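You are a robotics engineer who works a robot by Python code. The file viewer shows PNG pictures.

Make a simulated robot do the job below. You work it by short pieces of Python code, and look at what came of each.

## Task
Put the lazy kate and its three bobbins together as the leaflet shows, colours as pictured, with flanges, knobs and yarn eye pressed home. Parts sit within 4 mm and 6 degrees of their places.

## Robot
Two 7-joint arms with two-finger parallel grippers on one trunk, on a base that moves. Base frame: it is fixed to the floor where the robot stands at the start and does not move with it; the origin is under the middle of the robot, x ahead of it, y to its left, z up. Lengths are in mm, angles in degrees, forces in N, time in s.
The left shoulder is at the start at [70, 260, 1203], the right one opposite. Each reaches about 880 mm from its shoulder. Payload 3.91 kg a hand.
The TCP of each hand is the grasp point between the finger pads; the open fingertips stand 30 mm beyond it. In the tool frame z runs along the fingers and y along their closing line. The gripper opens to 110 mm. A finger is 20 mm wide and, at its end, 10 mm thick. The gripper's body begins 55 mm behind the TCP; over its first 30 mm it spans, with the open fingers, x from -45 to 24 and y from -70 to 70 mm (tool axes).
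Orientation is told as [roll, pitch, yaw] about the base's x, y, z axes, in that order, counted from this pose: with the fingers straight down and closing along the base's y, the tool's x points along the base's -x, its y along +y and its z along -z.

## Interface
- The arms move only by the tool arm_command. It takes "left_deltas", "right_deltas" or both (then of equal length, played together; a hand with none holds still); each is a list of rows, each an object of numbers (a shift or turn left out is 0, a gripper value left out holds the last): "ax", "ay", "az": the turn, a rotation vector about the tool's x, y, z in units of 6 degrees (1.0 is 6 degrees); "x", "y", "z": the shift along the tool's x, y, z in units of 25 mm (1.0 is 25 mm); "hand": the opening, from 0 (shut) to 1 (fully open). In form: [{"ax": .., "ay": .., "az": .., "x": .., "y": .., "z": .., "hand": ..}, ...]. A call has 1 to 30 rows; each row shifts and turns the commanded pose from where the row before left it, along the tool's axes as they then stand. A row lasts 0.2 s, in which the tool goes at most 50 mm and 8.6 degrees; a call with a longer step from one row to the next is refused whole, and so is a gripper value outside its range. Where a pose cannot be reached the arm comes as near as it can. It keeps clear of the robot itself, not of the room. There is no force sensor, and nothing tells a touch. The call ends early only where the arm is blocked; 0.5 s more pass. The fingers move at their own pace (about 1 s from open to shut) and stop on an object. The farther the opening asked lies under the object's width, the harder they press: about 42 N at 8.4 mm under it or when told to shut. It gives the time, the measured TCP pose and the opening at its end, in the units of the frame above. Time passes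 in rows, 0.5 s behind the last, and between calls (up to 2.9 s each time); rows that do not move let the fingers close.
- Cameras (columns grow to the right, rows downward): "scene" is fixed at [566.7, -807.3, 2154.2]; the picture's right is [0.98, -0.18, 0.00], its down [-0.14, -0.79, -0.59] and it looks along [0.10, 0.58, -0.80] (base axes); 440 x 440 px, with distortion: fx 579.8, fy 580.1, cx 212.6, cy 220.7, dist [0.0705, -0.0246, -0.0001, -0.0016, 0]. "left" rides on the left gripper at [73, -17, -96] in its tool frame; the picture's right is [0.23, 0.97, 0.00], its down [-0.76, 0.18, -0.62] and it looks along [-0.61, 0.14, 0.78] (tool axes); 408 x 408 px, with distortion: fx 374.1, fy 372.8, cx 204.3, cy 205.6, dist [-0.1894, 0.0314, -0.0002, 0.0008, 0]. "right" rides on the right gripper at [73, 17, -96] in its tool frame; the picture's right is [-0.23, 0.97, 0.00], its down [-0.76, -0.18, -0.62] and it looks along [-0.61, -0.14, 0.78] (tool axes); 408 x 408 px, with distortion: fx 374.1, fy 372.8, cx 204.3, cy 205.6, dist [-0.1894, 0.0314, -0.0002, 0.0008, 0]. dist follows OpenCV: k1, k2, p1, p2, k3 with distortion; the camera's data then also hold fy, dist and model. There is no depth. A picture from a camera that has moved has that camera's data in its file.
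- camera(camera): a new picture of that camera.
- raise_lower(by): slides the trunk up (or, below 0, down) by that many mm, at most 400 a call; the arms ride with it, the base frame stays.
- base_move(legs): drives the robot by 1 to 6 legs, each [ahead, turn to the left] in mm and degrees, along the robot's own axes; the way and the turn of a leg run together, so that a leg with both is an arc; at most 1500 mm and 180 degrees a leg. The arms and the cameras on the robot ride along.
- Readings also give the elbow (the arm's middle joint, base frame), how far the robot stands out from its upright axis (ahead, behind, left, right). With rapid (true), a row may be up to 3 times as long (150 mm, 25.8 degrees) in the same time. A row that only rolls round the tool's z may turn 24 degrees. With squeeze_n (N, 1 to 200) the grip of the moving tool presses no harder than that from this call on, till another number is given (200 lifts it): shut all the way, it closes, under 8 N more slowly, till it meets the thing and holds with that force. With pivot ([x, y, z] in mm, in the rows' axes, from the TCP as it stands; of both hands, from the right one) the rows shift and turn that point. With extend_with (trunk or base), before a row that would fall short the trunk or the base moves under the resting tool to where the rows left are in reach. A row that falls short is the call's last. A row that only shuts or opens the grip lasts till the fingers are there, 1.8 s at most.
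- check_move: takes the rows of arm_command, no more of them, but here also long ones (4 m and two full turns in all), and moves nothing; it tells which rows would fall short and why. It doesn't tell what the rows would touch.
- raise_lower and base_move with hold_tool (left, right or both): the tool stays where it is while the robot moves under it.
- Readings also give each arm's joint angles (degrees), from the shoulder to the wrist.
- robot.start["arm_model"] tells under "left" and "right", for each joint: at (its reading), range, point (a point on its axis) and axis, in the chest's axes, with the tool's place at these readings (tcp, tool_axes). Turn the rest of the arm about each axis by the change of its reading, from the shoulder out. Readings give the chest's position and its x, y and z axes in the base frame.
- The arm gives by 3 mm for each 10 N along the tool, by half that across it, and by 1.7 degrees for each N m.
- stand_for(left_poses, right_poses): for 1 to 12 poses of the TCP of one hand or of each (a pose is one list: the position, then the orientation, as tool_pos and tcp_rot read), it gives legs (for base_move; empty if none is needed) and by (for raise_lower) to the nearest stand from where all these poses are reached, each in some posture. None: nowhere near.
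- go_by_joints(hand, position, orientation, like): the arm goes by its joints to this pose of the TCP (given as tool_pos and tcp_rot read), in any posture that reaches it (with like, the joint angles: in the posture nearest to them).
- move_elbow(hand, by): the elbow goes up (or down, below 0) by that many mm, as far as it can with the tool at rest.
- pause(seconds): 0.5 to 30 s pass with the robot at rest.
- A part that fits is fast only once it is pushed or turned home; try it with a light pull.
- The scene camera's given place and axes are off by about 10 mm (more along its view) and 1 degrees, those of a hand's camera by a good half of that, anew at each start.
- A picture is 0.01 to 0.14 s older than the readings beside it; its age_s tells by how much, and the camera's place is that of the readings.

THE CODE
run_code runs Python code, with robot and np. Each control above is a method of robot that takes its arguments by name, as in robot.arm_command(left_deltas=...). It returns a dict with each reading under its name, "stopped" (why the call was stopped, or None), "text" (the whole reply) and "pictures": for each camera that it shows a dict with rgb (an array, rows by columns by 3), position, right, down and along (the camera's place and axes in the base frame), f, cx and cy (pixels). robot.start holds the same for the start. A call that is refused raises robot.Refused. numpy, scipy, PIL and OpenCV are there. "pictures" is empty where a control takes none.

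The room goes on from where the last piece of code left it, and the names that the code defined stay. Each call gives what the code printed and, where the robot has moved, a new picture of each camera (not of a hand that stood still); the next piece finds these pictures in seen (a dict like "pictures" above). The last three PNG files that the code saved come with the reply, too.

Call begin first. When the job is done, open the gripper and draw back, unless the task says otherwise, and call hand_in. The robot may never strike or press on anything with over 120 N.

Request:
begin()

```text
The code runs in /workdir/runs/start0.
t: 0.0
left_tool_pos: [392.0, 492.2, 1167.1]
left_tcp_rot: [0.0, 0.0, 0.1]
left_opening: 109.6
left_joint angles: [-8.1, 138.4, 5.4, 112.9, -61.6, 40.6, 129.7]
left_elbow: [140.3, 508.8, 1481.4]
right_tool_pos: [331.9, -198.2, 1244.4]
right_tcp_rot: [0.2, -0.1, 0.0]
right_opening: 110.3
right_joint angles: [143.3, 33.7, -88.6, 129.0, -83.6, 53.7, -170.8]
right_elbow: [269.6, -443.5, 1470.3]
trunk travel left (down, up): [-713.0, 227.0]
robot x, y, heading: [-1.0, -1.2, 0.0]
stands out: [445.0, 284.0, 589.0, 507.0]
chest position: [-0.6, 0.5, 1203.5]
chest axes: [[1.0, 0.0, -0.0001], [0.0, 1.0, -0.0001], [0.0001, 0.0001, 1.0]]
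at 0 s; pictures: scene, right, left
```

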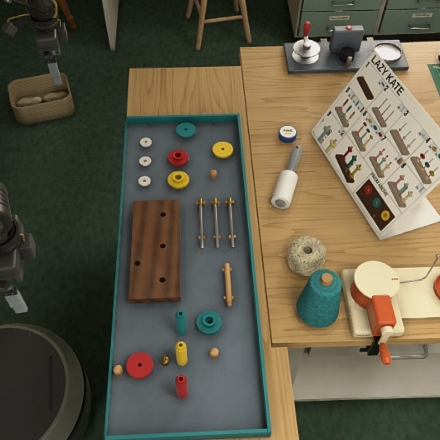

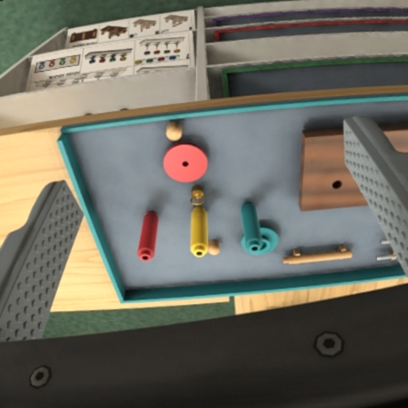

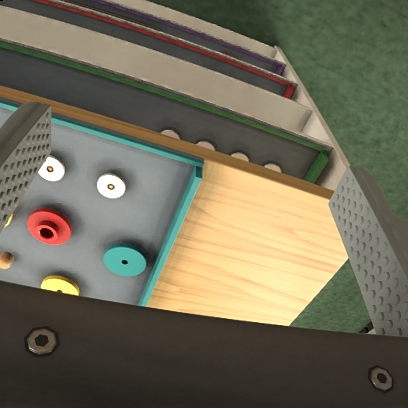

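```python
from PIL import Image
import cv2
s=robot.start
print({k:v for k,v in s.items() if k not in('pictures','text')})
for c,p in s['pictures'].items():
    print(c,{k:v for k,v in p.items() if k!='rgb'})
def save(rgb,name,box=None,sc=3):
    im=Image.fromarray(np.asarray(rgb).astype(np.uint8))
    if box: im=im.crop(box)
    im=im.resize((int(im.width*sc),int(im.height*sc)),Image.LANCZOS); im.save(name)
p=s['pictures']['scene']['rgb']
save(p,'a.png',(300,40,440,250),6)
save(p,'b.png',(90,100,290,440),4)
save(s['pictures']['right']['rgb'],'c.png',None,3)
```

```text
{'stopped': None, 't': 0.0, 'left_tool_pos': [392.0, 492.2, 1167.1], 'left_tcp_rot': [0.0, 0.0, 0.1], 'left_opening': 109.6, 'left_joint angles': [-8.1, 138.4, 5.4, 112.9, -61.6, 40.6, 129.7], 'left_elbow': [140.3, 508.8, 1481.4], 'right_tool_pos': [331.9, -198.2, 1244.4], 'right_tcp_rot': [0.2, -0.1, 0.0], 'right_opening': 110.3, 'right_joint angles': [143.3, 33.7, -88.6, 129.0, -83.6, 53.7, -170.8], 'right_elbow': [269.6, -443.5, 1470.3], 'trunk travel left (down, up)': [-713.0, 227.0], 'robot x, y, heading': [-1.0, -1.2, 0.0], 'stands out': [445.0, 284.0, 589.0, 507.0], 'chest position': [-0.6, 0.5, 1203.5], 'chest axes': [[1.0, 0.0, -0.0001], [0.0, 1.0, -0.0001], [0.0001, 0.0001, 1.0]], 'arm_model': {'left': {'at': [-8.11, 138.4, 5.41, 112.93, -61.64, 40.64, 129.68], 'range': [[-66.0, 170.0], [-23.0, 147.0], [-147.0, 147.0], [2.0, 144.0], [-84.0, 84.0], [-115.0, 115.0], [-172.0, 172.0]], 'point': [[69.9, 187.7, 0.1], [69.9, 260.0, 0.1], [81.8, 335.4, 84.1], [140.6, 509.1, 277.8], [358.6, 452.1, 214.3], [390.9, 491.0, 155.5], [390.9, 491.0, 100.5]], 'axis': [[0.0, -1.0, -0.0001], [0.99, 0.0, -0.141], [-0.1054, -0.6639, -0.7403], [0.0002, 0.7445, -0.6676], [-0.4845, -0.584, -0.6513], [-0.7697, 0.6384, 0.0002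], [0.0001, -0.0002, 1.0]], 'slides': [False, False, False, False, False, False, False], 'tcp': [390.8, 491.0, -34.5], 'tool_axes': [[-1.0, -0.0001, 0.0001], [-0.0001, 1.0, 0.0002], [-0.0001, 0.0002, -1.0]]}, 'right': {'at': [143.28, 33.65, -88.58, 128.96, -83.65, 53.73, -170.75], 'range': [[-66.0, 170.0], [-23.0, 147.0], [-147.0, 147.0], [2.0, 144.0], [-84.0, 84.0], [-115.0, 115.0], [-172.0, 172.0]], 'point': [[69.9, -187.9, 0.1], [69.9, -260.3, 0.1], [126.3, -323.2, 75.8], [267.8, -444.2, 266.8], [269.4, -210.3, 277.3], [331.2, -200.2, 231.5], [331.3, -200.0, 176.5]], 'axis': [[0.0, -1.0, -0.0001], [0.8016, 0.0001, -0.5978], [0.4976, -0.5543, 0.6672], [-0.8096, -0.0207, 0.5866], [0.5827, 0.0922, 0.8075], [-0.1599, 0.9871, 0.0027], [0.0015, 0.003, -1.0]], 'slides': [False, False, False, False, False, False, False], 'tcp': [331.5, -199.6, 41.5], 'tool_axes': [[-1.0, 0.0008, -0.0015], [0.0008, 1.0, 0.003], [0.0015, 0.003, -1.0]]}}}
scene {'position': array([ 566.7, -807.3, 2154.2]), 'right': array([ 0.9843, -0.1763,  0.    ]), 'down': array([-0.1419, -0.7919, -0.594 ]), 'along': array([ 0.1047,  0.5847, -0.8045]), 'f': 579.8, 'cx': 212.6, 'cy': 220.7, 'fy': 580.1, 'dist': array([ 0.0705, -0.0246, -0.0001, -0.0016,  0.    ]), 'model': 'radial', 'age_s': 0.048}
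right {'position': array([ 259.2, -181.7, 1339.8]), 'right': array([0.227 , 0.9739, 0.0027]), 'down': array([ 0.7615, -0.1792,  0.6229]), 'along': array([ 0.6071, -0.1394, -0.7823]), 'f': 374.1, 'cx': 204.3, 'cy': 205.6, 'fy': 372.8, 'dist': array([-0.1894,  0.0314, -0.0002,  0.0008,  0.    ]), 'model': 'radial', 'age_s': 0.045}
left {'position': array([ 319.5,  473.8, 1263.4]), 'right': array([-2.264e-01,  9.740e-01, -5.000e-04]), 'down': array([0.7611, 0.1772, 0.624 ]), 'along': array([ 0.6077,  0.1409, -0.7814]), 'f': 374.1, 'cx': 204.3, 'cy': 205.6, 'fy': 372.8, 'dist': array([-0.1894,  0.0314, -0.0002,  0.0008,  0.    ]), 'model': 'radial', 'age_s': 0.033}
at 0 s; pictures: a.png, b.png, c.png
```

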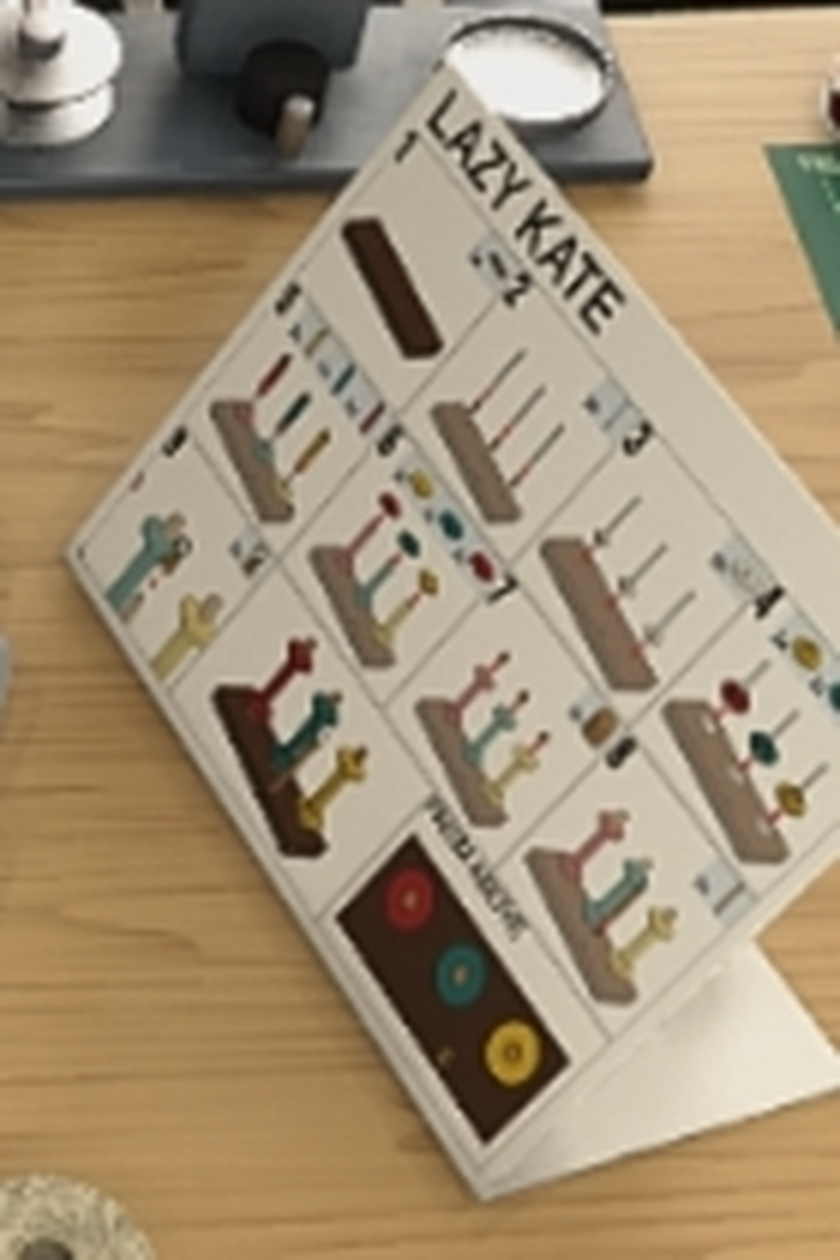

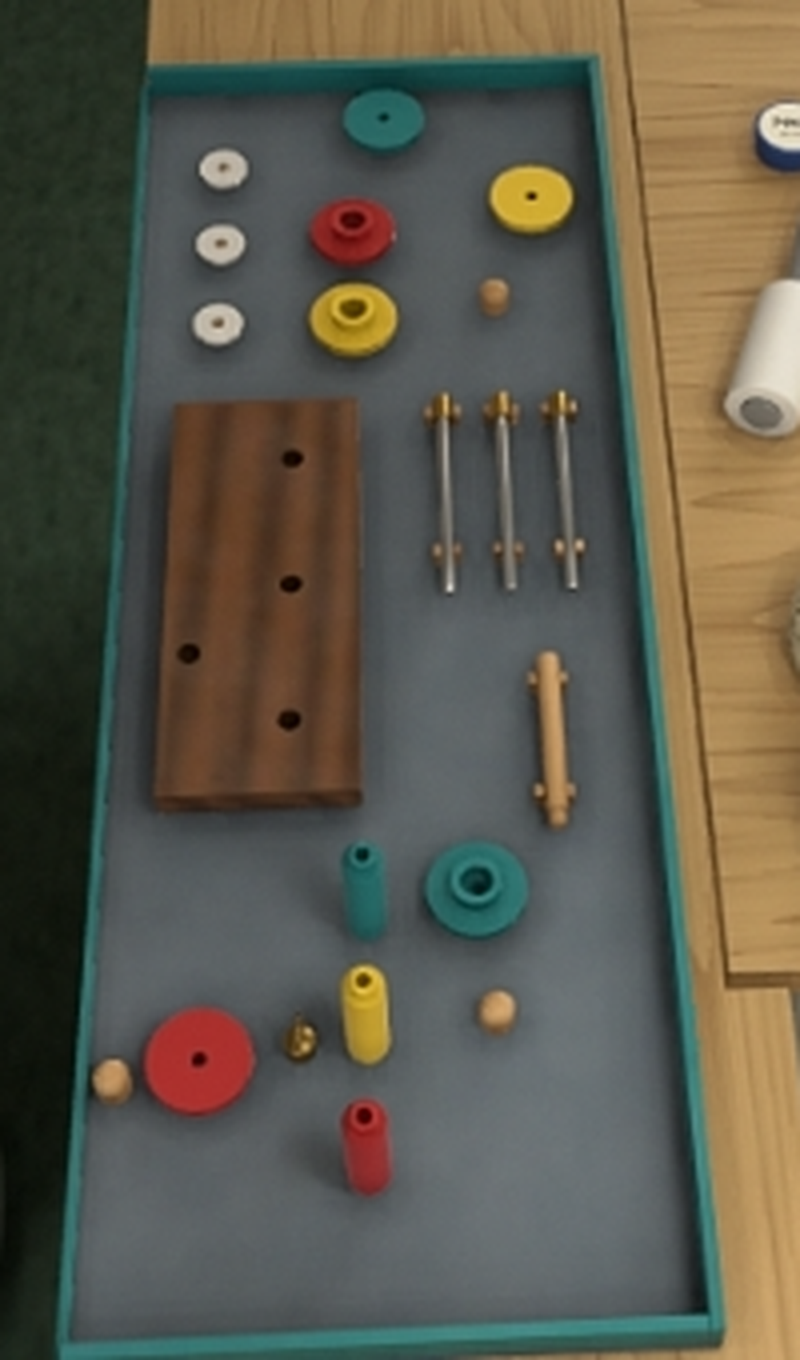

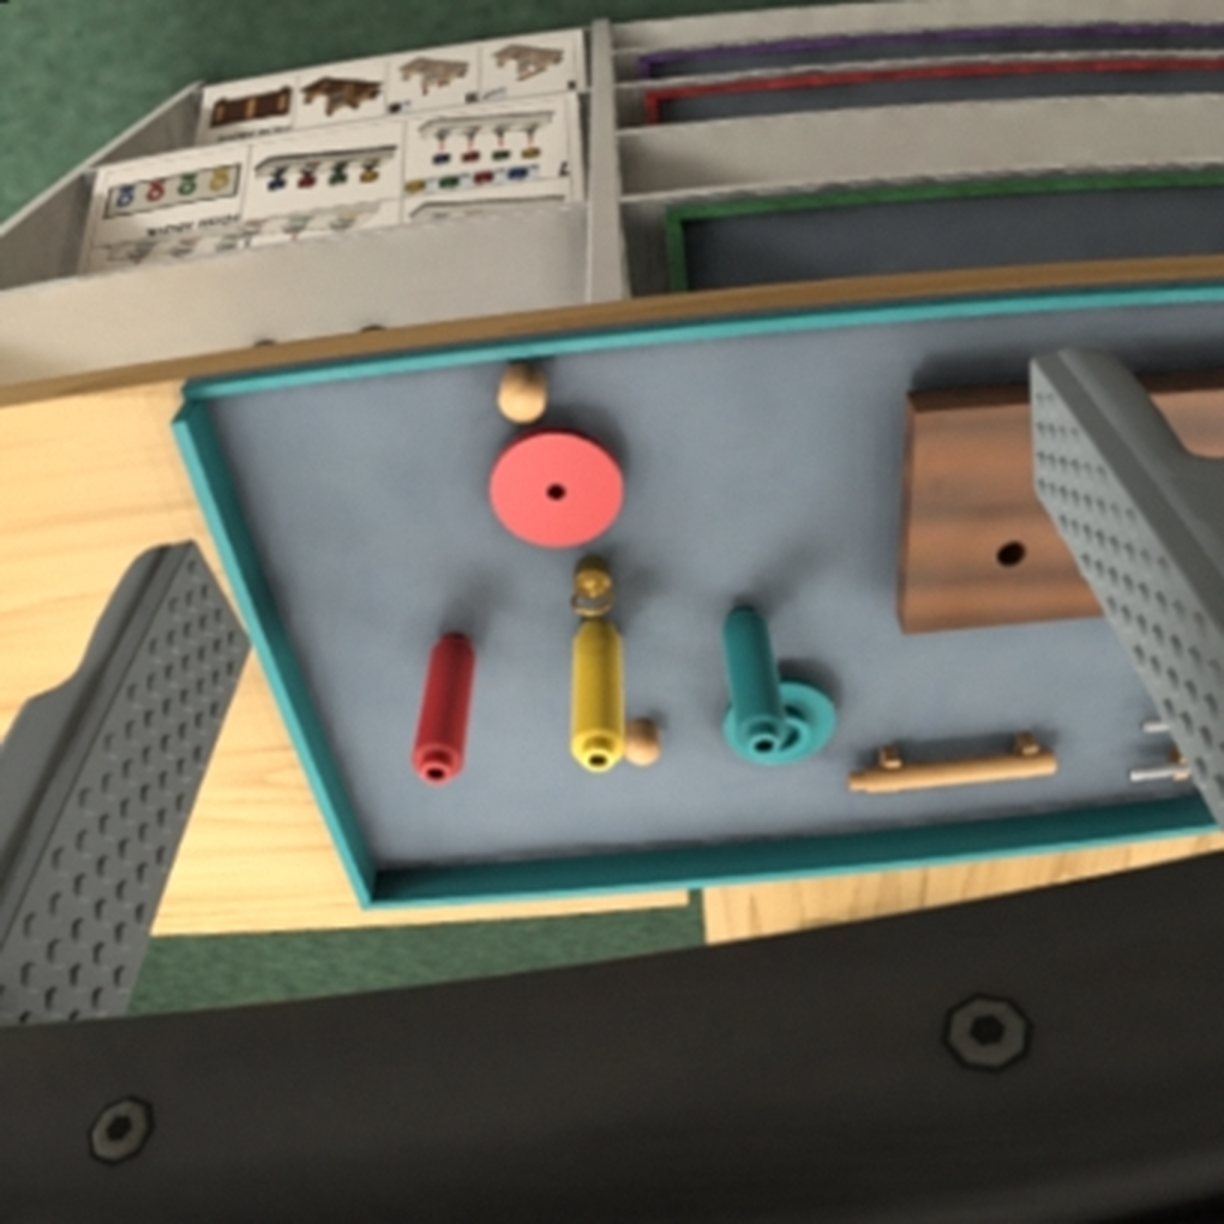

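```python
from scipy.spatial.transform import Rotation as Rot
R0=np.diag([-1.,1,-1])
def rpy2R(r): return Rot.from_euler('xyz',r,degrees=True).as_matrix()@R0
def R2rpy(R): return Rot.from_matrix(R@R0.T).as_euler('xyz',degrees=True)
def Kof(p): return np.array([[p['f'],0,p['cx']],[0,p['fy'],p['cy']],[0,0,1.]])
def Cof(p):
    M=np.array([p['right'],p['down'],p['along']]).T
    U,_,V=np.linalg.svd(M); return U@V
def ray(p,uv):
    x=cv2.undistortPointsIter(np.array([[uv]],float),Kof(p),np.array(p['dist']),None,None,(3,50,1e-9))[0,0]
    d=Cof(p)@np.array([x[0],x[1],1]); return np.array(p['position'],float),d/np.linalg.norm(d)
def proj(p,X):
    X=np.atleast_2d(np.array(X,float)); Y=(X-p['position'])@Cof(p)
    return cv2.projectPoints(Y,np.zeros(3),np.zeros(3),Kof(p),np.array(p['dist']))[0][:,0]
def onz(p,uv,z):
    o,d=ray(p,uv); return o+d*(z-o[2])/d[2]
def tri(obs):
    A=np.zeros((3,3));b=np.zeros(3);L=[]
    for p,uv in obs:
        o,d=ray(p,uv);M=np.eye(3)-np.outer(d,d);A+=M;b+=M@o;L.append((o,M))
    X=np.linalg.solve(A,b); return X,[round(float(np.linalg.norm(M@(X-o))),2) for o,M in L]
np.set_printoptions(precision=2,suppress=True,linewidth=160)
P=s['pictures']
print('redflange',tri([(P['scene'],(139.7,364.7)),(P['right'],(185.3,163.7))]))
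print('hole',tri([(P['scene'],(162,279.7)),(P['right'],(337,184.3))]))
print('redcore top',tri([(P['scene'],(181,378.7)),(P['right'],(145.3,257.3))]))
print('teal fl',tri([(P['scene'],(185.7,129.2)),(P['left'],(124.5,262))]))
print('washer',tri([(P['scene'],(145.7,141.8)),(P['left'],(111,186.5))]))
for uv in [(311,133),(380,240),(374,50),(126,116),(239,114),(270,434),(106,438),(306,255),(320,305),(287,133)]:
    print(uv,onz(P['scene'],uv,860))
```

```text
redflange (array([ 502.51, -268.95,  922.71]), [7.29, 7.29])
hole (array([574.02, -73.69, 938.2 ]), [2.71, 2.71])
redcore top (array([ 587.53, -344.72,  995.1 ]), [8.1, 8.1])
teal fl (array([711.35, 450.2 , 912.12]), [3.51, 3.51])
washer (array([588.  , 422.28, 908.56]), [3.89, 3.89])
(311, 133) [1096.57  413.08  860.  ]
(380, 240) [1168.1    -9.95  860.  ]
(374, 50) [1422.68  764.28  860.  ]
(126, 116) [536.82 589.78 860.  ]
(239, 114) [893.3  536.16 860.  ]
(270, 434) [ 756.61 -453.86  860.  ]
(106, 438) [ 406.98 -398.62  860.  ]
(306, 255) [959.34 -21.8  860.  ]
(320, 305) [ 953.27 -171.64  860.  ]
(287, 133) [1023.23  426.49  860.  ]
at 0 s; pictures: none, as the robot has not moved
```

```python
ST=dict(robot.start)
def upd(r):
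    for k,v in r.items():
        if k not in('pictures','text'): ST[k]=v
    if r.get('stopped'): print('STOPPED',r['stopped'])
    return r
def pose(h): return np.array(ST[h+'_tool_pos'],float),rpy2R(ST[h+'_tcp_rot'])
def mkrows(p0,Ra,p1,Rb,step=30,astep=7,hand=None,n=None):
    rv=Rot.from_matrix(Ra.T@Rb).as_rotvec(degrees=True); d=np.array(p1,float)-p0
    if n is None: n=int(max(1,np.ceil(np.linalg.norm(d)/step-1e-6),np.ceil(np.linalg.norm(rv)/astep-1e-6)))
    rows=[];R=Ra.copy();dR=Rot.from_rotvec(rv/n,degrees=True).as_matrix()
    for i in range(n):
        t=R.T@d/n/25;a=rv/n/6
        row=dict(x=float(t[0]),y=float(t[1]),z=float(t[2]),ax=float(a[0]),ay=float(a[1]),az=float(a[2]))
        if hand is not None: row['hand']=float(hand)
        rows.append(row);R=R@dR
    return rows
def show(h):
    print(h,'pos',np.array(ST[h+'_tool_pos']),'rot',np.array(ST[h+'_tcp_rot']),'open',ST[h+'_opening'],'J',np.array(ST[h+'_joint angles']),'elb',np.array(ST[h+'_elbow']))
def send(h,rows,**kw):
    r=None
    for i in range(0,len(rows),30):
        r=upd(robot.arm_command(**{h+'_deltas':rows[i:i+30]},**kw))
        if r.get('stopped'): break
    return r
def chk(h,p1,R1,p0=None,Ra=None):
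    if p0 is None:p0,Ra=pose(h)
    rows=mkrows(p0,Ra,p1,R1,n=10)
    r=robot.check_move(**{h+'_deltas':rows}); return r['text']
def mv(h,p1,R1=None,step=30,astep=7,hand=None,q=False,**kw):
    p0,Ra=pose(h)
    if R1 is None:R1=Ra
    r=send(h,mkrows(p0,Ra,p1,R1,step,astep,hand),**kw)
    if not q: show(h)
    return r
def cam(c):
    r=robot.camera(camera=c); upd(r); return r['pictures'][c]
Rl=rpy2R([0,-38,0]);print(Rl)
print(chk('left',[800,200,1230],Rl))
```

```text
[[-0.79  0.    0.62]
 [ 0.    1.    0.  ]
 [-0.62  0.   -0.79]]
left hand would fall short: row 7, 8, 9, 10 (row 7: joint 2, 5 at its end (1 is at the shoulder); short by 44.0 mm and 3.0 degrees; another posture of the arm reaches the last pose; with extend_with the robot looks for a place from which the rows are in reach)
at 0 s; pictures: scene
```

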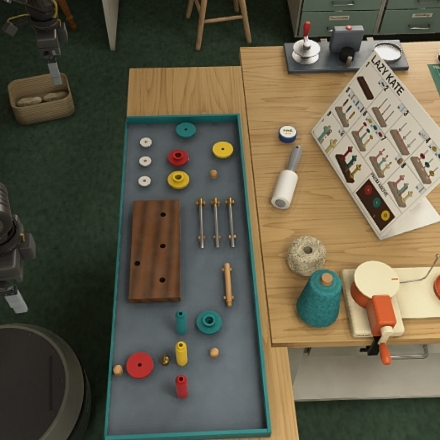

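```python
from scipy.optimize import least_squares
AM=robot.start['arm_model']
def _rod(a,t):
    K=np.array([[0,-a[2],a[1]],[a[2],0,-a[0]],[-a[1],a[0],0]]);return np.eye(3)+np.sin(t)*K+(1-np.cos(t))*K@K
def fk(h,q,full=False,chest=None):
    m=AM[h];R=np.eye(3);t=np.zeros(3);pts=[];axs=[]
    for i in range(7):
        a=np.array(m['axis'][i]);a=a/np.linalg.norm(a);c=np.array(m['point'][i])
        pts.append(R@c+t);axs.append(R@a)
        Ri=_rod(a,np.radians(q[i]-m['at'][i]));t=t+R@(c-Ri@c);R=R@Ri
    p=R@np.array(m['tcp'])+t;Rt=R@np.array(m['tool_axes']).T
    c=np.array(ST['chest position']) if chest is None else np.array(chest);A=np.array(ST['chest axes']).T
    if full:return A@p+c,A@Rt,np.array(pts)@A.T+c,np.array(axs)@A.T
    return A@p+c,A@Rt
def ik(h,p,R,q0,chest=None,center=0.0,it=60):
    rg=np.array(AM[h]['range']);q=np.array(q0,float);mid=rg.mean(1);hw=(rg[:,1]-rg[:,0])/2
    for k in range(it):
        pp,RR,pts,ax=fk(h,q,True,chest)
        e=np.r_[np.array(p)-pp,200*Rot.from_matrix(R@RR.T).as_rotvec()]
        J=np.vstack([np.cross(ax,pp-pts).T,200*ax.T])
        Ji=J.T@np.linalg.inv(J@J.T+25*np.eye(6));dq=Ji@e
        if center and k<it-8:
            u=(q-mid)/hw;g=-center*u**5/hw*80
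            dq+=(np.eye(7)-np.linalg.pinv(J)@J)@g
        mx=np.abs(dq).max()
        if mx>0.35:dq*=0.35/mx
        q=np.clip(q+np.degrees(dq),rg[:,0],rg[:,1])
        if not center and np.linalg.norm(e)<0.05:break
    pp,RR=fk(h,q,chest=chest)
    err=np.linalg.norm(np.r_[np.array(p)-pp,200*Rot.from_matrix(R@RR.T).as_rotvec()])
    return q,err,np.minimum(q-rg[:,0],rg[:,1]-q).min()
def iks(h,p,R,n=16,chest=None,pr=True):
    rg=np.array(AM[h]['range']);rs=np.random.RandomState(0);out=[]
    for i in range(n):
        q0=ST[h+'_joint angles'] if i==0 else rg[:,0]+(0.15+0.7*rs.rand(7))*(rg[:,1]-rg[:,0])
        q,e,m=ik(h,p,R,q0,chest,center=0.3)
        if e<1 and not any(np.abs(q-o[0]).max()<15 for o in out): out.append((q,m,fk(h,q,True,chest)[2][3]))
    out.sort(key=lambda o:-o[1])
    if pr:
        for o in out[:5]:print(np.round(o[0]),'margin',round(o[1]),'elbow',np.round(o[2]))
    return out
for h in('left','right'):print(fk(h,ST[h+'_joint angles'])[0],pose(h)[0])
print('leaflet view');iks('left',[800,200,1230],Rl)
print('down L');iks('left',[600,200,1000],rpy2R([0,0,0]))
print('down R');iks('right',[600,-200,1000],rpy2R([0,0,0]));
```

```text
[ 390.5   491.63 1169.03] [ 392.   492.2 1167.1]
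[ 330.92 -199.24 1244.92] [ 331.9 -198.2 1244.4]
leaflet view
[ 89.  -0.   1.  39. -55. -91.  55.] margin 23 elbow [ 448.  261. 1230.]
[ 117.    2. -118.   30.  -66.   18.  124.] margin 18 elbow [ 413.  249. 1365.]
[ 82.  -5.  -9.  53.  21. -98. -11.] margin 17 elbow [ 447.  224. 1185.]
[ 82.  -4.  -2.  54.  -8. -98.  12.] margin 17 elbow [ 447.  234. 1180.]
[ 86.  -7. -11.  45.  46. -95. -33.] margin 16 elbow [ 445.  207. 1209.]
down L
[ 112.   18. -121.   82.  -69.   24.  153.] margin 15 elbow [ 418.  350. 1325.]
down R
[ 112.   18. -121.   82.  -69.   24.  153.] margin 15 elbow [ 418. -349. 1325.]
at 0 s; pictures: none, as the robot has not moved
```

```python
r=upd(robot.raise_lower(by=120));show('left');show('right');print(ST['chest position'])
Rl=rpy2R([0,-35,0])
o=iks('left',[760,220,1210],Rl)
print(chk('left',[760,220,1210],Rl))
```

```text
left pos [ 390.7  491.3 1286.3] rot [0.  0.1 0.1] open 109.6 J [ -8.2 138.3   5.4 113.  -61.6  40.5 129.7] elb [ 142.2  511.6 1598.7]
right pos [ 333.3 -198.5 1363. ] rot [ 0.2 -0.1  0. ] open 110.3 J [ 143.1   33.7  -88.5  129.2  -83.4   53.6 -170.4] elb [ 270.1 -448.1 1586.9]
[1.1, 0.5, 1322.8]
[ 106.   20. -102.   65.  -66.   -8.  134.] margin 18 elbow [ 423.  364. 1419.]
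[  61.   -1.  -10.   75.   16. -101.   -7.] margin 14 elbow [ 417.  248. 1167.]
[  62.   -4.    6.   73.  -31. -102.   27.] margin 13 elbow [ 419.  239. 1172.]
[  63.   -0.  -17.   72.   41. -102.  -25.] margin 13 elbow [ 422.  250. 1179.]
left hand would fall short: row 8, 9, 10 (row 8: joint 1, 2 at its end (1 is at the shoulder); short by 19.0 mm and 1.0 degrees; another posture of the arm reaches the last pose; with extend_with the robot looks for a place from which the rows are in reach)
at 2 s; pictures: scene, right, left
```

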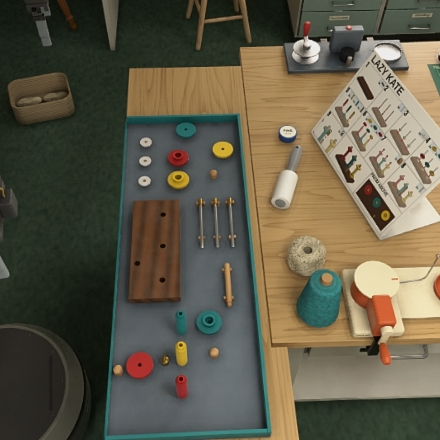

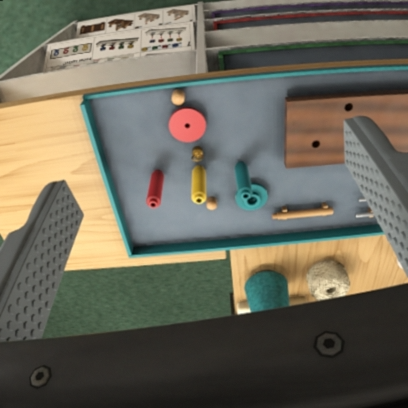

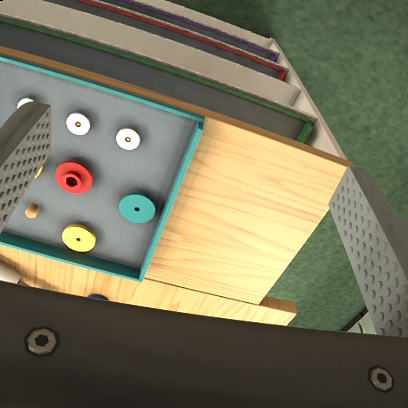

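```python
def gj(h,p,R,like=None):
    kw={} if like is None else dict(like=[float(x) for x in like])
    r=upd(robot.go_by_joints(hand=h,position=[float(x) for x in p],orientation=[float(x) for x in R2rpy(R)],**kw));show(h);return r
gj('left',[760,220,1210],Rl,o[0][0])
LV=cam('left')
def saveR(p,name,box=None,sc=3):
    rgb=p['rgb']
    im=Image.fromarray(np.asarray(rgb).astype(np.uint8))
    if box: im=im.crop(box)
    im=im.resize((int(im.width*sc),int(im.height*sc)),Image.LANCZOS).rotate(180); im.save(name)
saveR(LV,'a.png')
```

```text
left pos [ 759.8  220.7 1209.8] rot [  0.1 -34.8   0.1] open 109.6 J [104.7  20.4 -97.7  63.2 -68.4 -10.2 132.2] elb [ 423.3  362.9 1410.9]
at 7 s; pictures: scene, left, a.png
```

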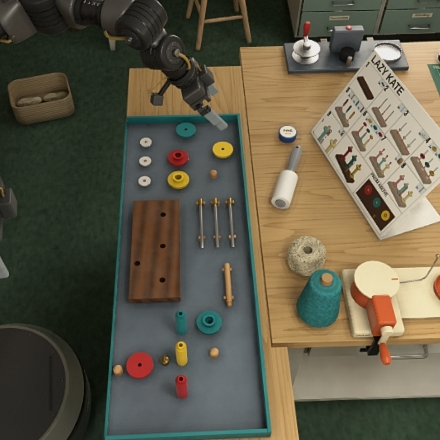

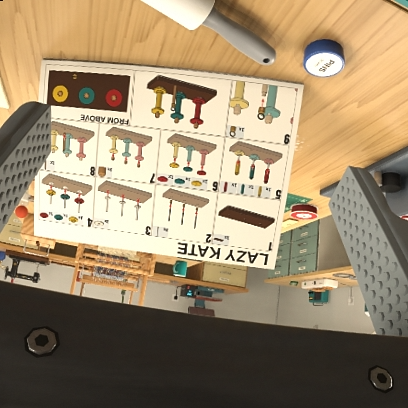

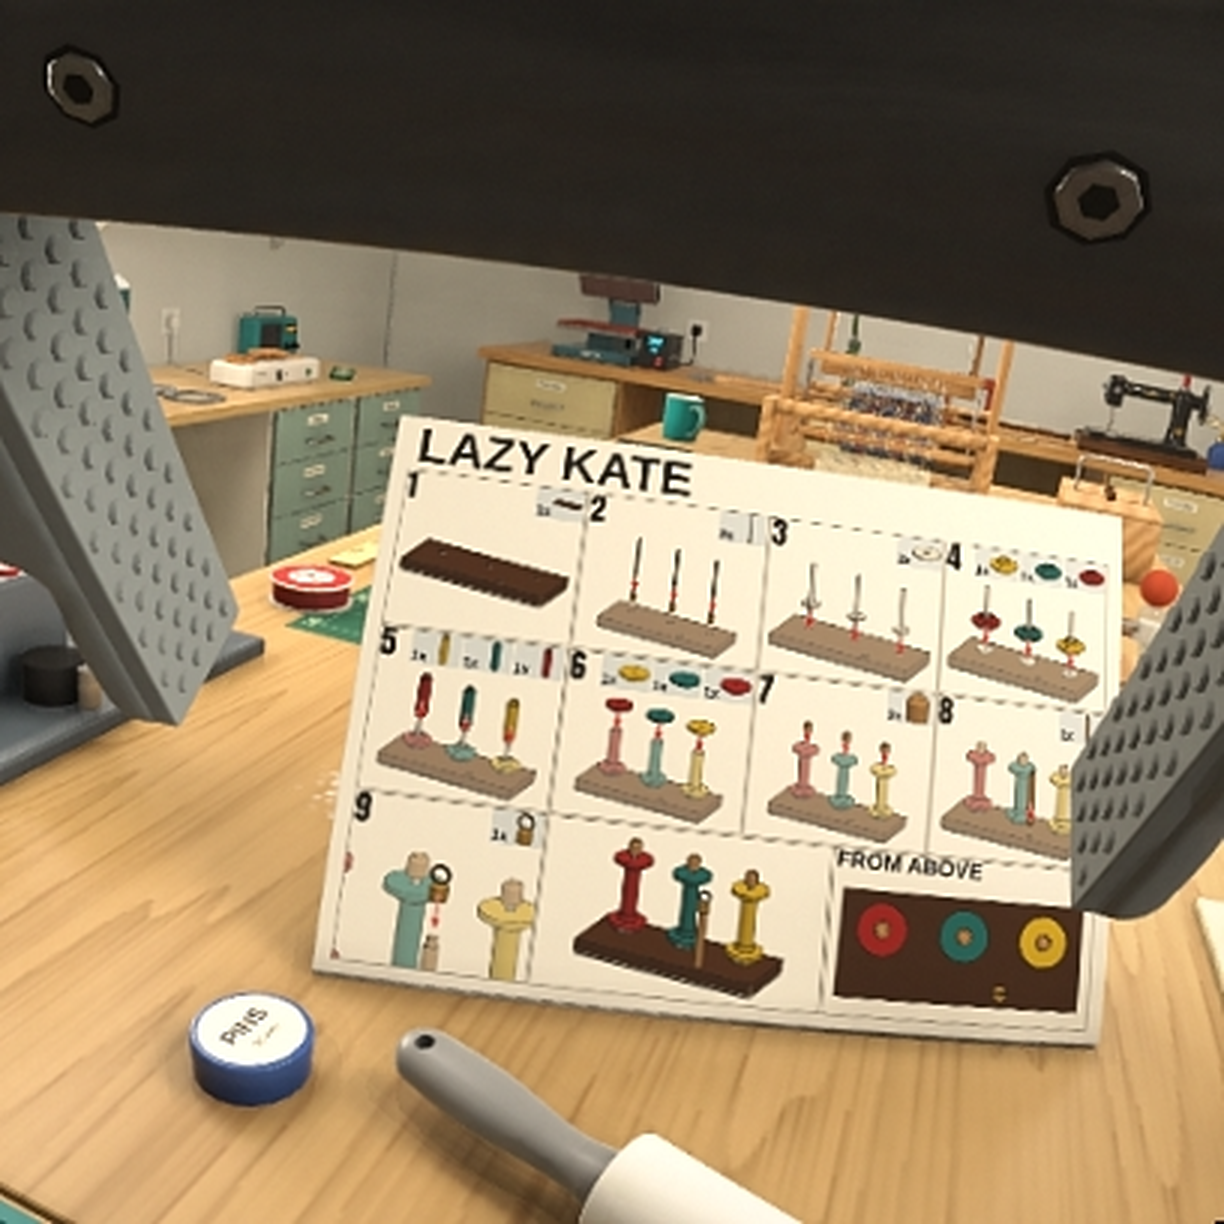

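```python
S=P['scene']
print(tri([(S,(311.5,133)),(LV,(408-313/3,408-970/3))]),tri([(S,(380.5,239.5)),(LV,(408-1097/3,408-1045/3))]),tri([(S,(374,50)),(LV,(408-402/3,408-417/3))]))
for p,pt in [([880,180,1150],-45),([900,180,1200],-45),([880,180,1180],-40),([860,150,1130],-40)]:
    print(p,pt,chk('left',p,rpy2R([0,pt,0])))
```

```text
(array([1090.87,  395.9 ,  883.31]), [3.9, 3.9]) (array([1163.62,  -18.86,  884.42]), [5.54, 5.54]) (array([1233.44,  420.24, 1148.11]), [3.74, 3.74])
[880, 180, 1150] -45 every row is in reach
[900, 180, 1200] -45 left hand would fall short: row 10 (row 10: the arm is stretched; short by 11.0 mm and 1.0 degrees; no clear posture reaches the last pose from here; it does with the base 100.0 mm ahead and 0.0 to the left; with extend_with the robot looks for a place from which the rows are in reach)
[880, 180, 1180] -40 every row is in reach
[860, 150, 1130] -40 every row is in reach
at 7 s; pictures: scene
```

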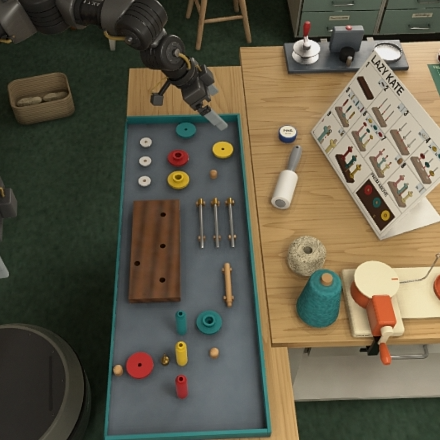

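```python
mv('left',[880,170,1150],rpy2R([0,-42,0]))
LV2=cam('left');saveR(LV2,'a.png',(0,0,408,310),3.5)
mv('left',[885,260,1150],rpy2R([0,-42,0]))
LV3=cam('left');saveR(LV3,'b.png',(0,0,408,310),3.5)
```

```text
left pos [ 878.6  169.  1150.3] rot [ -0.1 -42.    0. ] open 109.6 J [ 83.9  -4.5 -20.1   9.6 -15.8 -49.4  30.2] elb [ 448.   216.9 1312.8]
left pos [ 885.9  258.9 1150.6] rot [ -0.2 -42.3   0.1] open 109.6 J [ 81.    2.   -7.4  14.6 -10.5 -52.5  12.9] elb [ 449.1  267.1 1296.6]
at 11 s; pictures: scene, left, a.png, b.png
```

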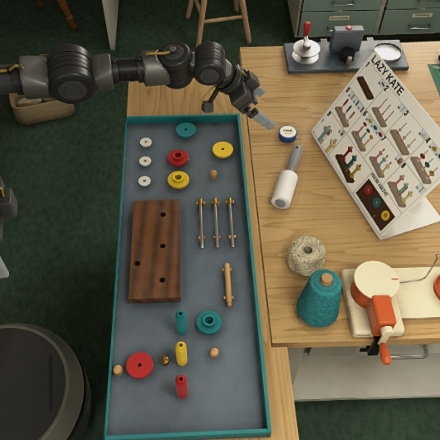

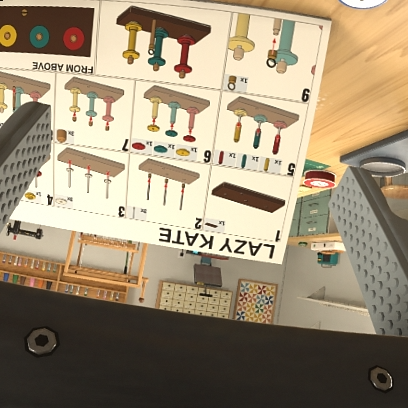

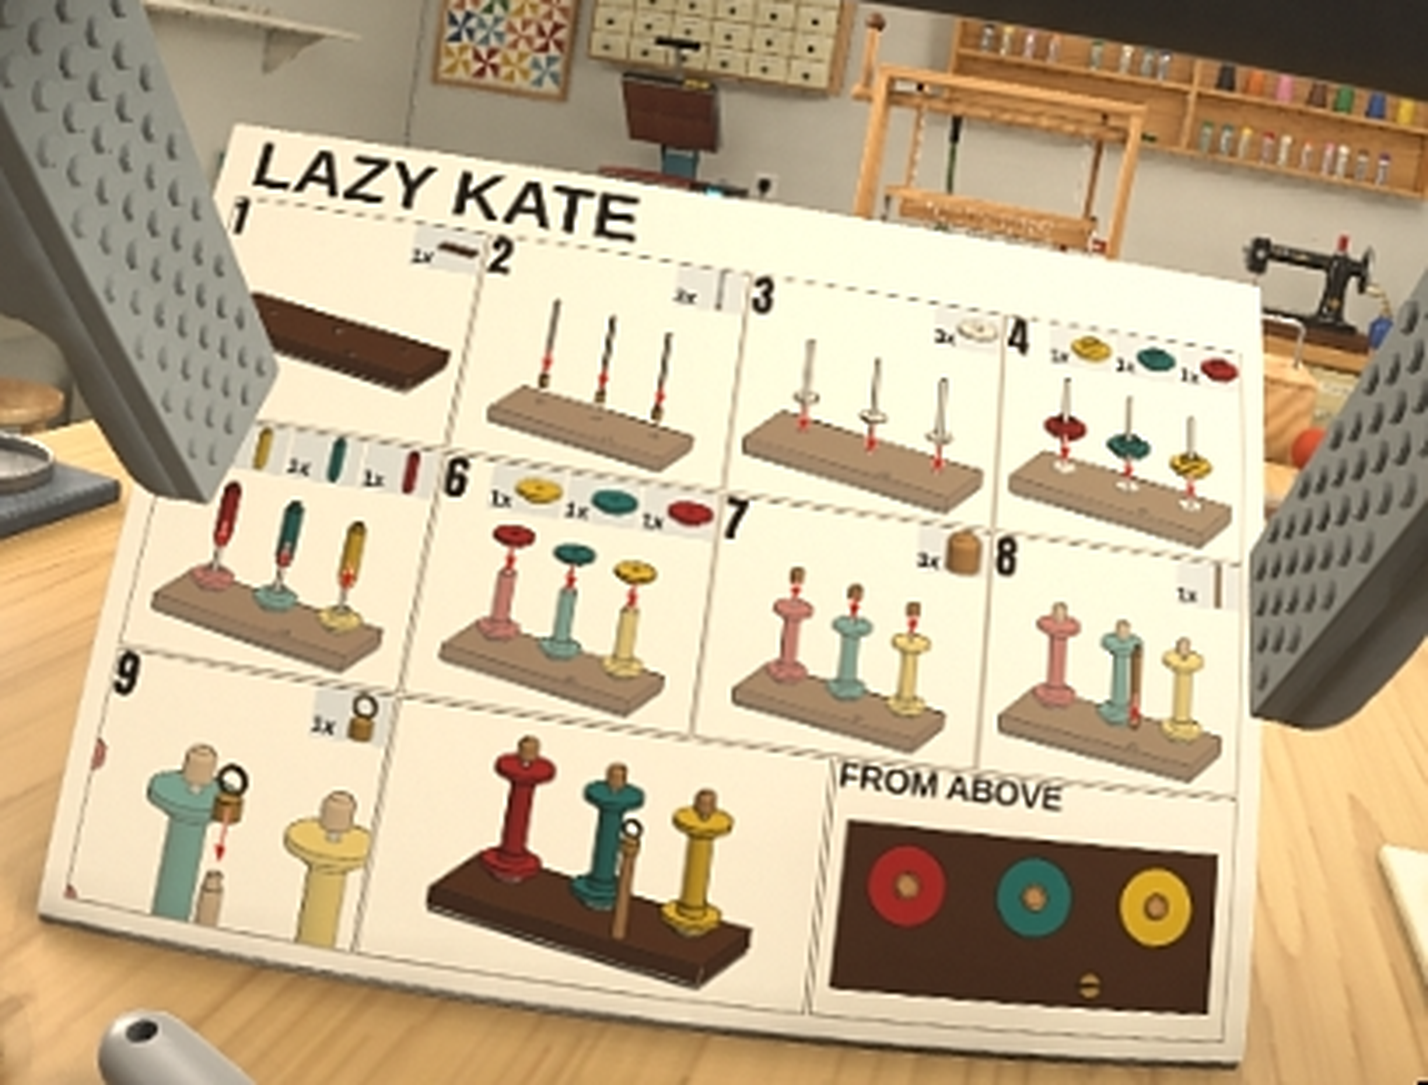

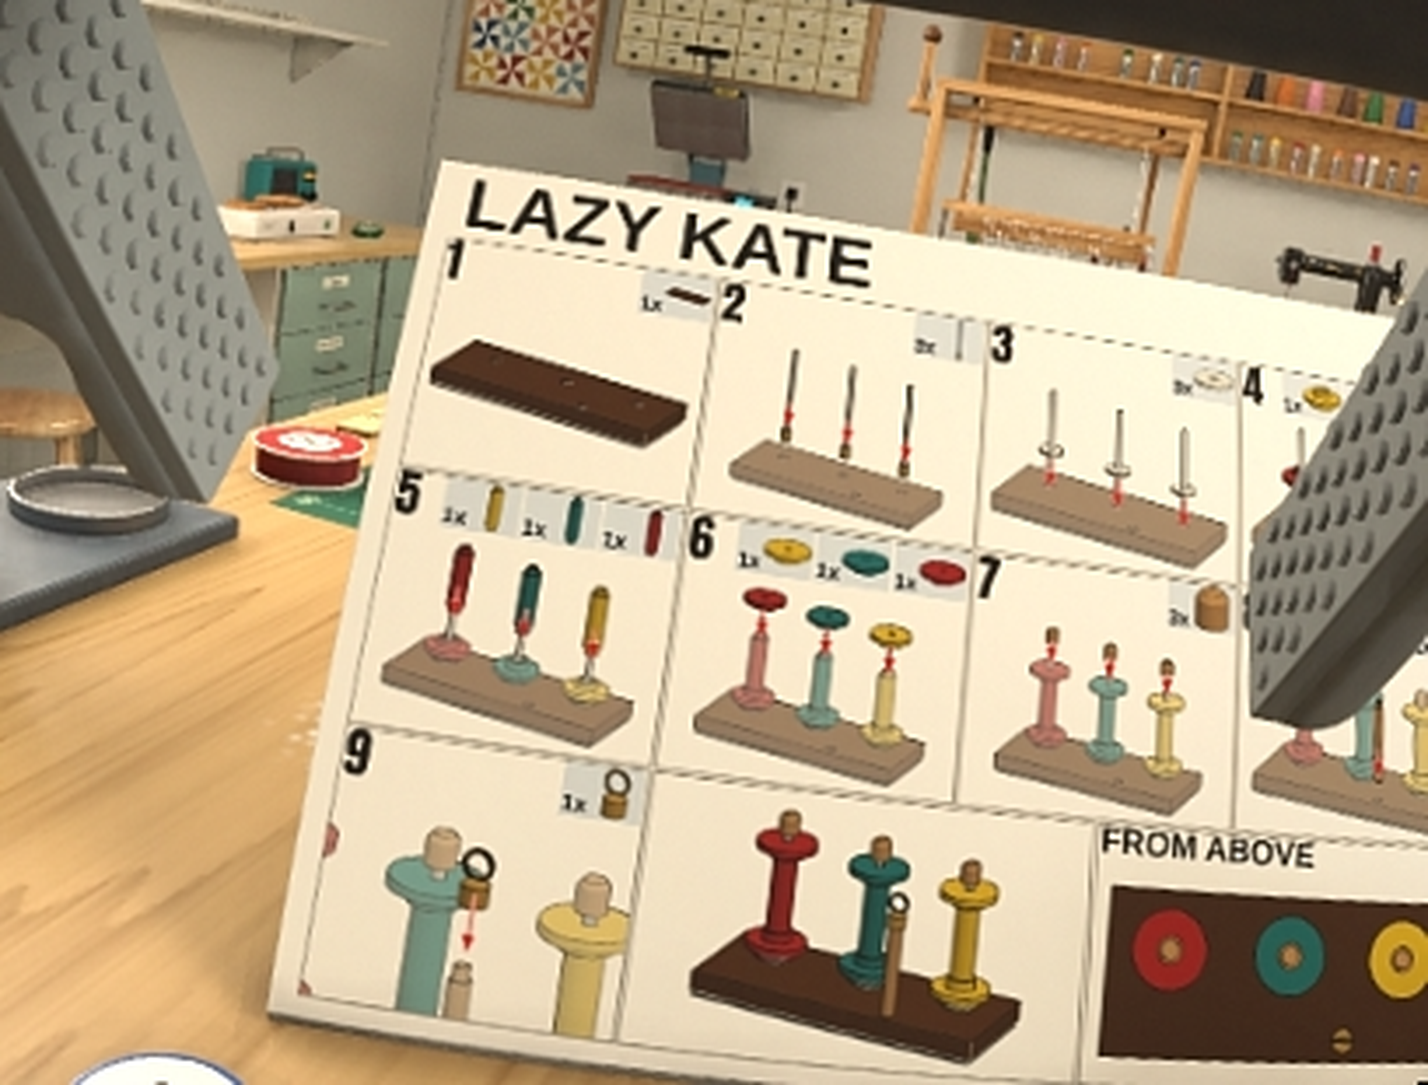

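```python
saveR(LV2,'c.png',(110,20,408,130),5)
VIEWS=[]
def snap(c,tag=''):
    p=dict(cam(c));p['cam']=c;p['tag']=tag
    if c!='scene':
        p['tp'],p['tR']=pose(c);p['q']=np.array(ST[c+'_joint angles']);p['chest']=np.array(ST['chest position'])
    VIEWS.append(p);print('view',len(VIEWS)-1,tag);return p
o=iks('left',[600,300,1060],rpy2R([0,15,0]))
gj('left',[600,300,1100],rpy2R([0,15,0]),o[0][0])
p=snap('left');saveR(p,'a.png')
```

```text
[ 105.   -9.  134.   62.   69.   43. -140.] margin 13 elbow [ 441.  220. 1398.]
[ 105.   17. -136.   61.  -71.   42.  130.] margin 11 elbow [ 433.  346. 1396.]
left pos [ 600.3  301.2 1100.2] rot [ 0.1 14.8  0.1] open 109.6 J [ 107.2   -9.9  130.3   61.5   76.2   43.4 -135.4] elb [ 437.8  220.4 1416.8]
view 0
at 16 s; pictures: scene, left, c.png, a.png
```

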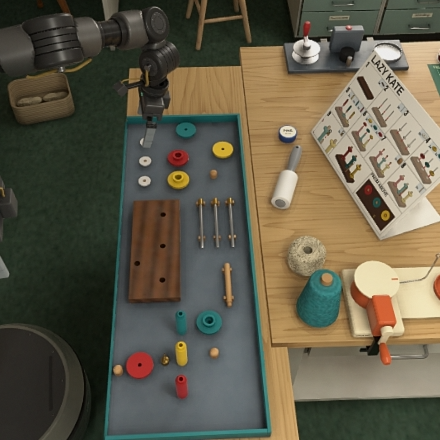

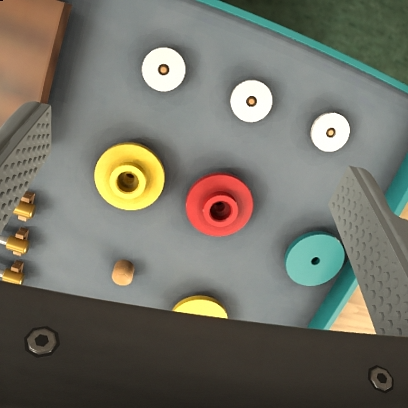

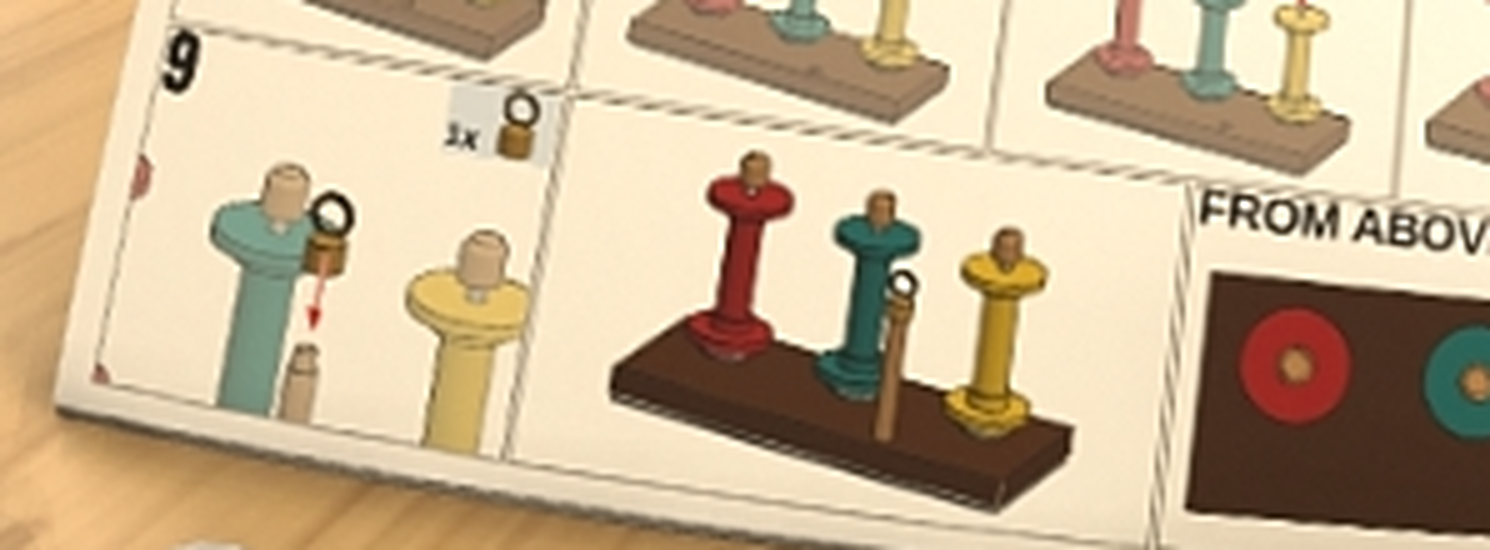

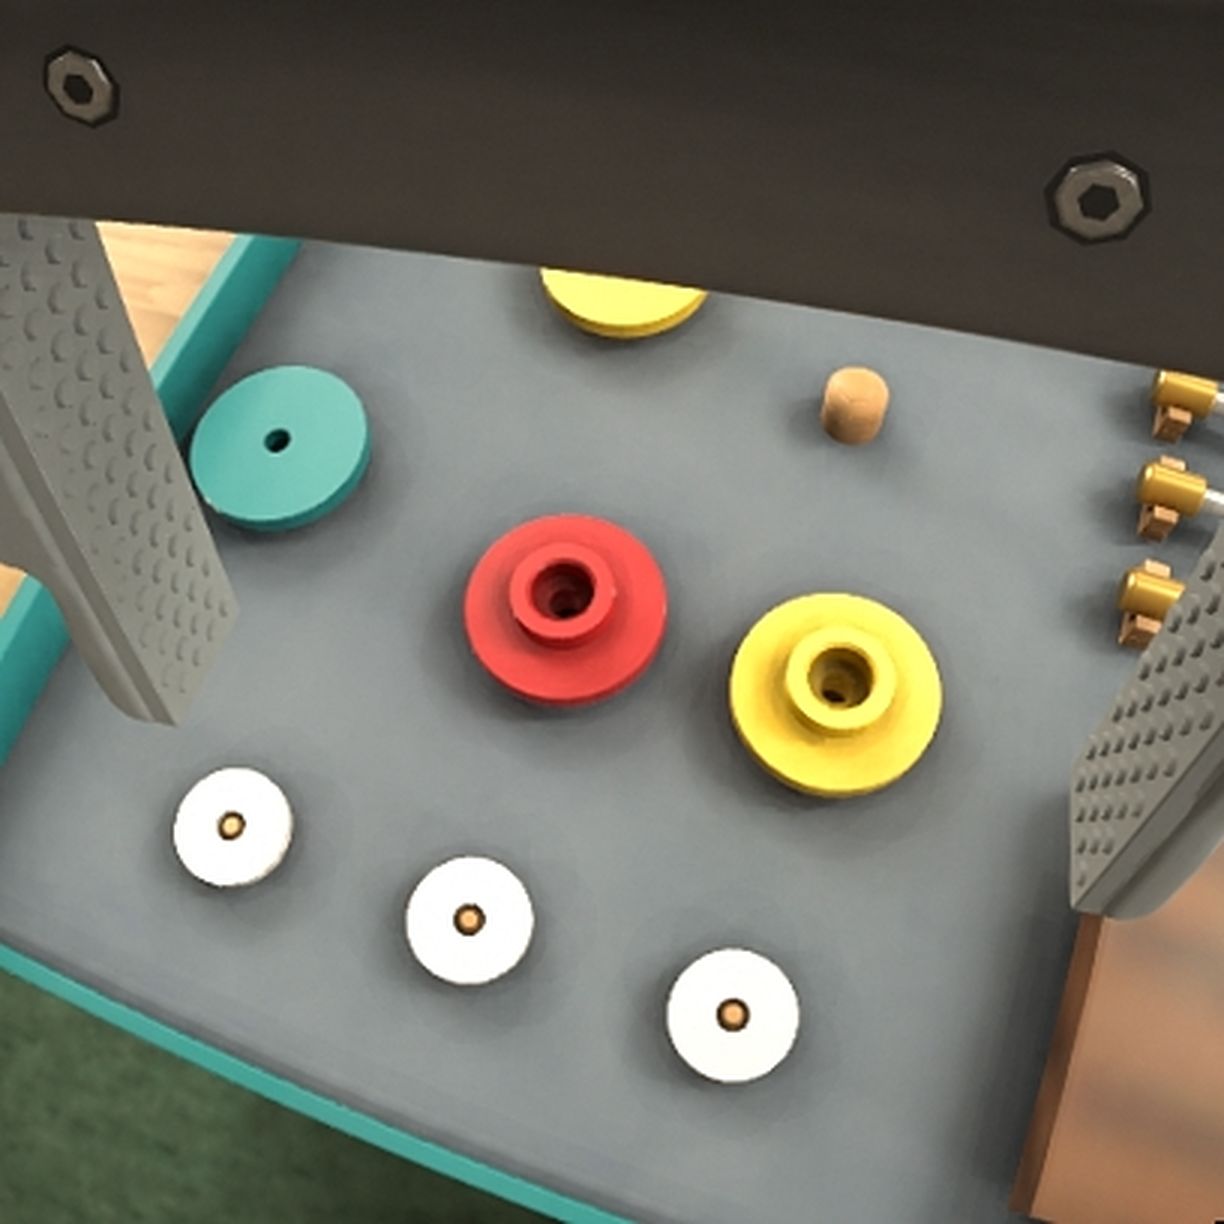

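```python
CAMP={'left':np.array([73,-17,-96.]),'right':np.array([73,17,-96.])}
def lookpose(h,target,yaw,pitch,dist,roll=0):
    # tool orientation, with the target on a ray through the clear middle of the picture
    R=rpy2R([roll,pitch,yaw]);c=CAMP[h];d=np.array([-0.5,0.14 if h=='left' else -0.14,0.855]);d/=np.linalg.norm(d)
    return np.array(target,float)-R@(c+d*dist),R
def go(h,p,R,**kw):
    t=chk(h,p,R)
    if 'every row is in reach' in t: return mv(h,p,R,**kw)
    o=iks(h,p,R,pr=False)
    if not o: print('no ik',t);return None
    print('by joints');return gj(h,p,R,o[0][0])
tg=[610,330,915]
for yaw,pitch,dist in [(-45,10,330),(-90,10,330),(-90,-15,330),(-135,10,330),(0,-15,330),(45,10,330),(80,10,330),(0,30,330)]:
    p,R=lookpose('left',tg,yaw,pitch,dist);o=iks('left',p,R,n=6,pr=False)
    print(yaw,pitch,p,[(np.round(a[0]),round(a[1])) for a in o[:2]])
```

```text
-45 10 [ 548.18  350.55 1114.2 ] [(array([ 118.,   29., -135.,   90.,  -71.,   26.,   98.]), 12), (array([119., -16., 135.,  94.,  46.,  34., 147.]), 7)]
-90 10 [ 580.81  388.24 1114.2 ] [(array([ 117.,   32., -133.,   86.,  -71.,   18.,   48.]), 13), (array([114., -16., 126.,  89.,  51.,  26., 104.]), 7)]
-90 -15 [ 580.81  466.97 1070.92] [(array([ 106.,   48., -124.,   67.,  -67.,   32.,   22.]), 17), (array([-62., 139.,  24.,  75., -36.,  43.,  41.]), 4)]
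-135 10 [ 630.55  391.82 1114.2 ] [(array([ 112.,   33., -127.,   77.,  -69.,   14.,   -3.]), 15), (array([111., -13., 123.,  80.,  56.,  21.,  65.]), 10)]
0 -15 [ 473.03  300.81 1070.92] [(array([ 111.,   45., -119.,  127.,  -67.,  -12.,  168.]), 4), (array([-59., 141.,  42., 128., -52., -11., 169.]), 3)]
45 10 [ 589.45  268.18 1114.2 ] [(array([ 116.,  -13.,  138.,   80.,   64.,   35., -105.]), 9), (array([ 116.,   24., -135.,   81.,  -57.,   38., -168.]), 4)]
80 10 [ 628.63  267.57 1114.2 ] [(array([ 111.,   25., -128.,   73.,  -61.,   34., -139.]), 19), (array([114., -10., 138.,  71.,  66.,  32., -66.]), 9)]
0 30 [ 623.4   300.81 1122.11] []
at 16 s; pictures: none, as the robot has not moved
```

```python
def sheet(ps,name,cols=3,sc=1.2):
    ims=[Image.fromarray(np.asarray(p['rgb']).astype(np.uint8)).resize((int(408*sc),int(408*sc)),Image.LANCZOS) for p in ps]
    w=ims[0].width;rows=(len(ims)+cols-1)//cols;S=Image.new('RGB',(w*cols,w*rows))
    for i,im in enumerate(ims):S.paste(im,(i%cols*w,i//cols*w))
    S.save(name)
n0=len(VIEWS)
p,R=lookpose('left',tg,80,10,330);gj('left',p,R,[111,25,-128,73,-61,34,-139]);snap('left')
p,R=lookpose('left',tg,55,-10,330);go('left',p,R);snap('left')
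p,R=lookpose('left',tg,-45,10,330);gj('left',p,R,[118,29,-135,90,-71,26,98]);snap('left')
for yaw,pitch,dist in [(-90,10,260),(-90,-15,330),(-135,10,330)]:
    p,R=lookpose('left',tg,yaw,pitch,dist);go('left',p,R);snap('left')
sheet(VIEWS[n0:],'a.png')
```

```text
Traceback (most recent call last):
  File "code11", line 8, in <module>
    p,R=lookpose('left',tg,80,10,330);gj('left',p,R,[111,25,-128,73,-61,34,-139]);snap('left')
                                      ~~^^^^^^^^^^^^^^^^^^^^^^^^^^^^^^^^^^^^^^^^^
  File "code6", line 4, in gj
    r=upd(robot.go_by_joints(hand=h,position=[float(x) for x in p],orientation=[float(x) for x in R2rpy(R)],**kw));show(h);return r
          ~~~~~~~~~~~~~~~~~~^^^^^^^^^^^^^^^^^^^^^^^^^^^^^^^^^^^^^^^^^^^^^^^^^^^^^^^^^^^^^^^^^^^^^^^^^^^^^^^^^^^^^
Refused: it found no way there; nothing moved
at 16 s; pictures: scene
```

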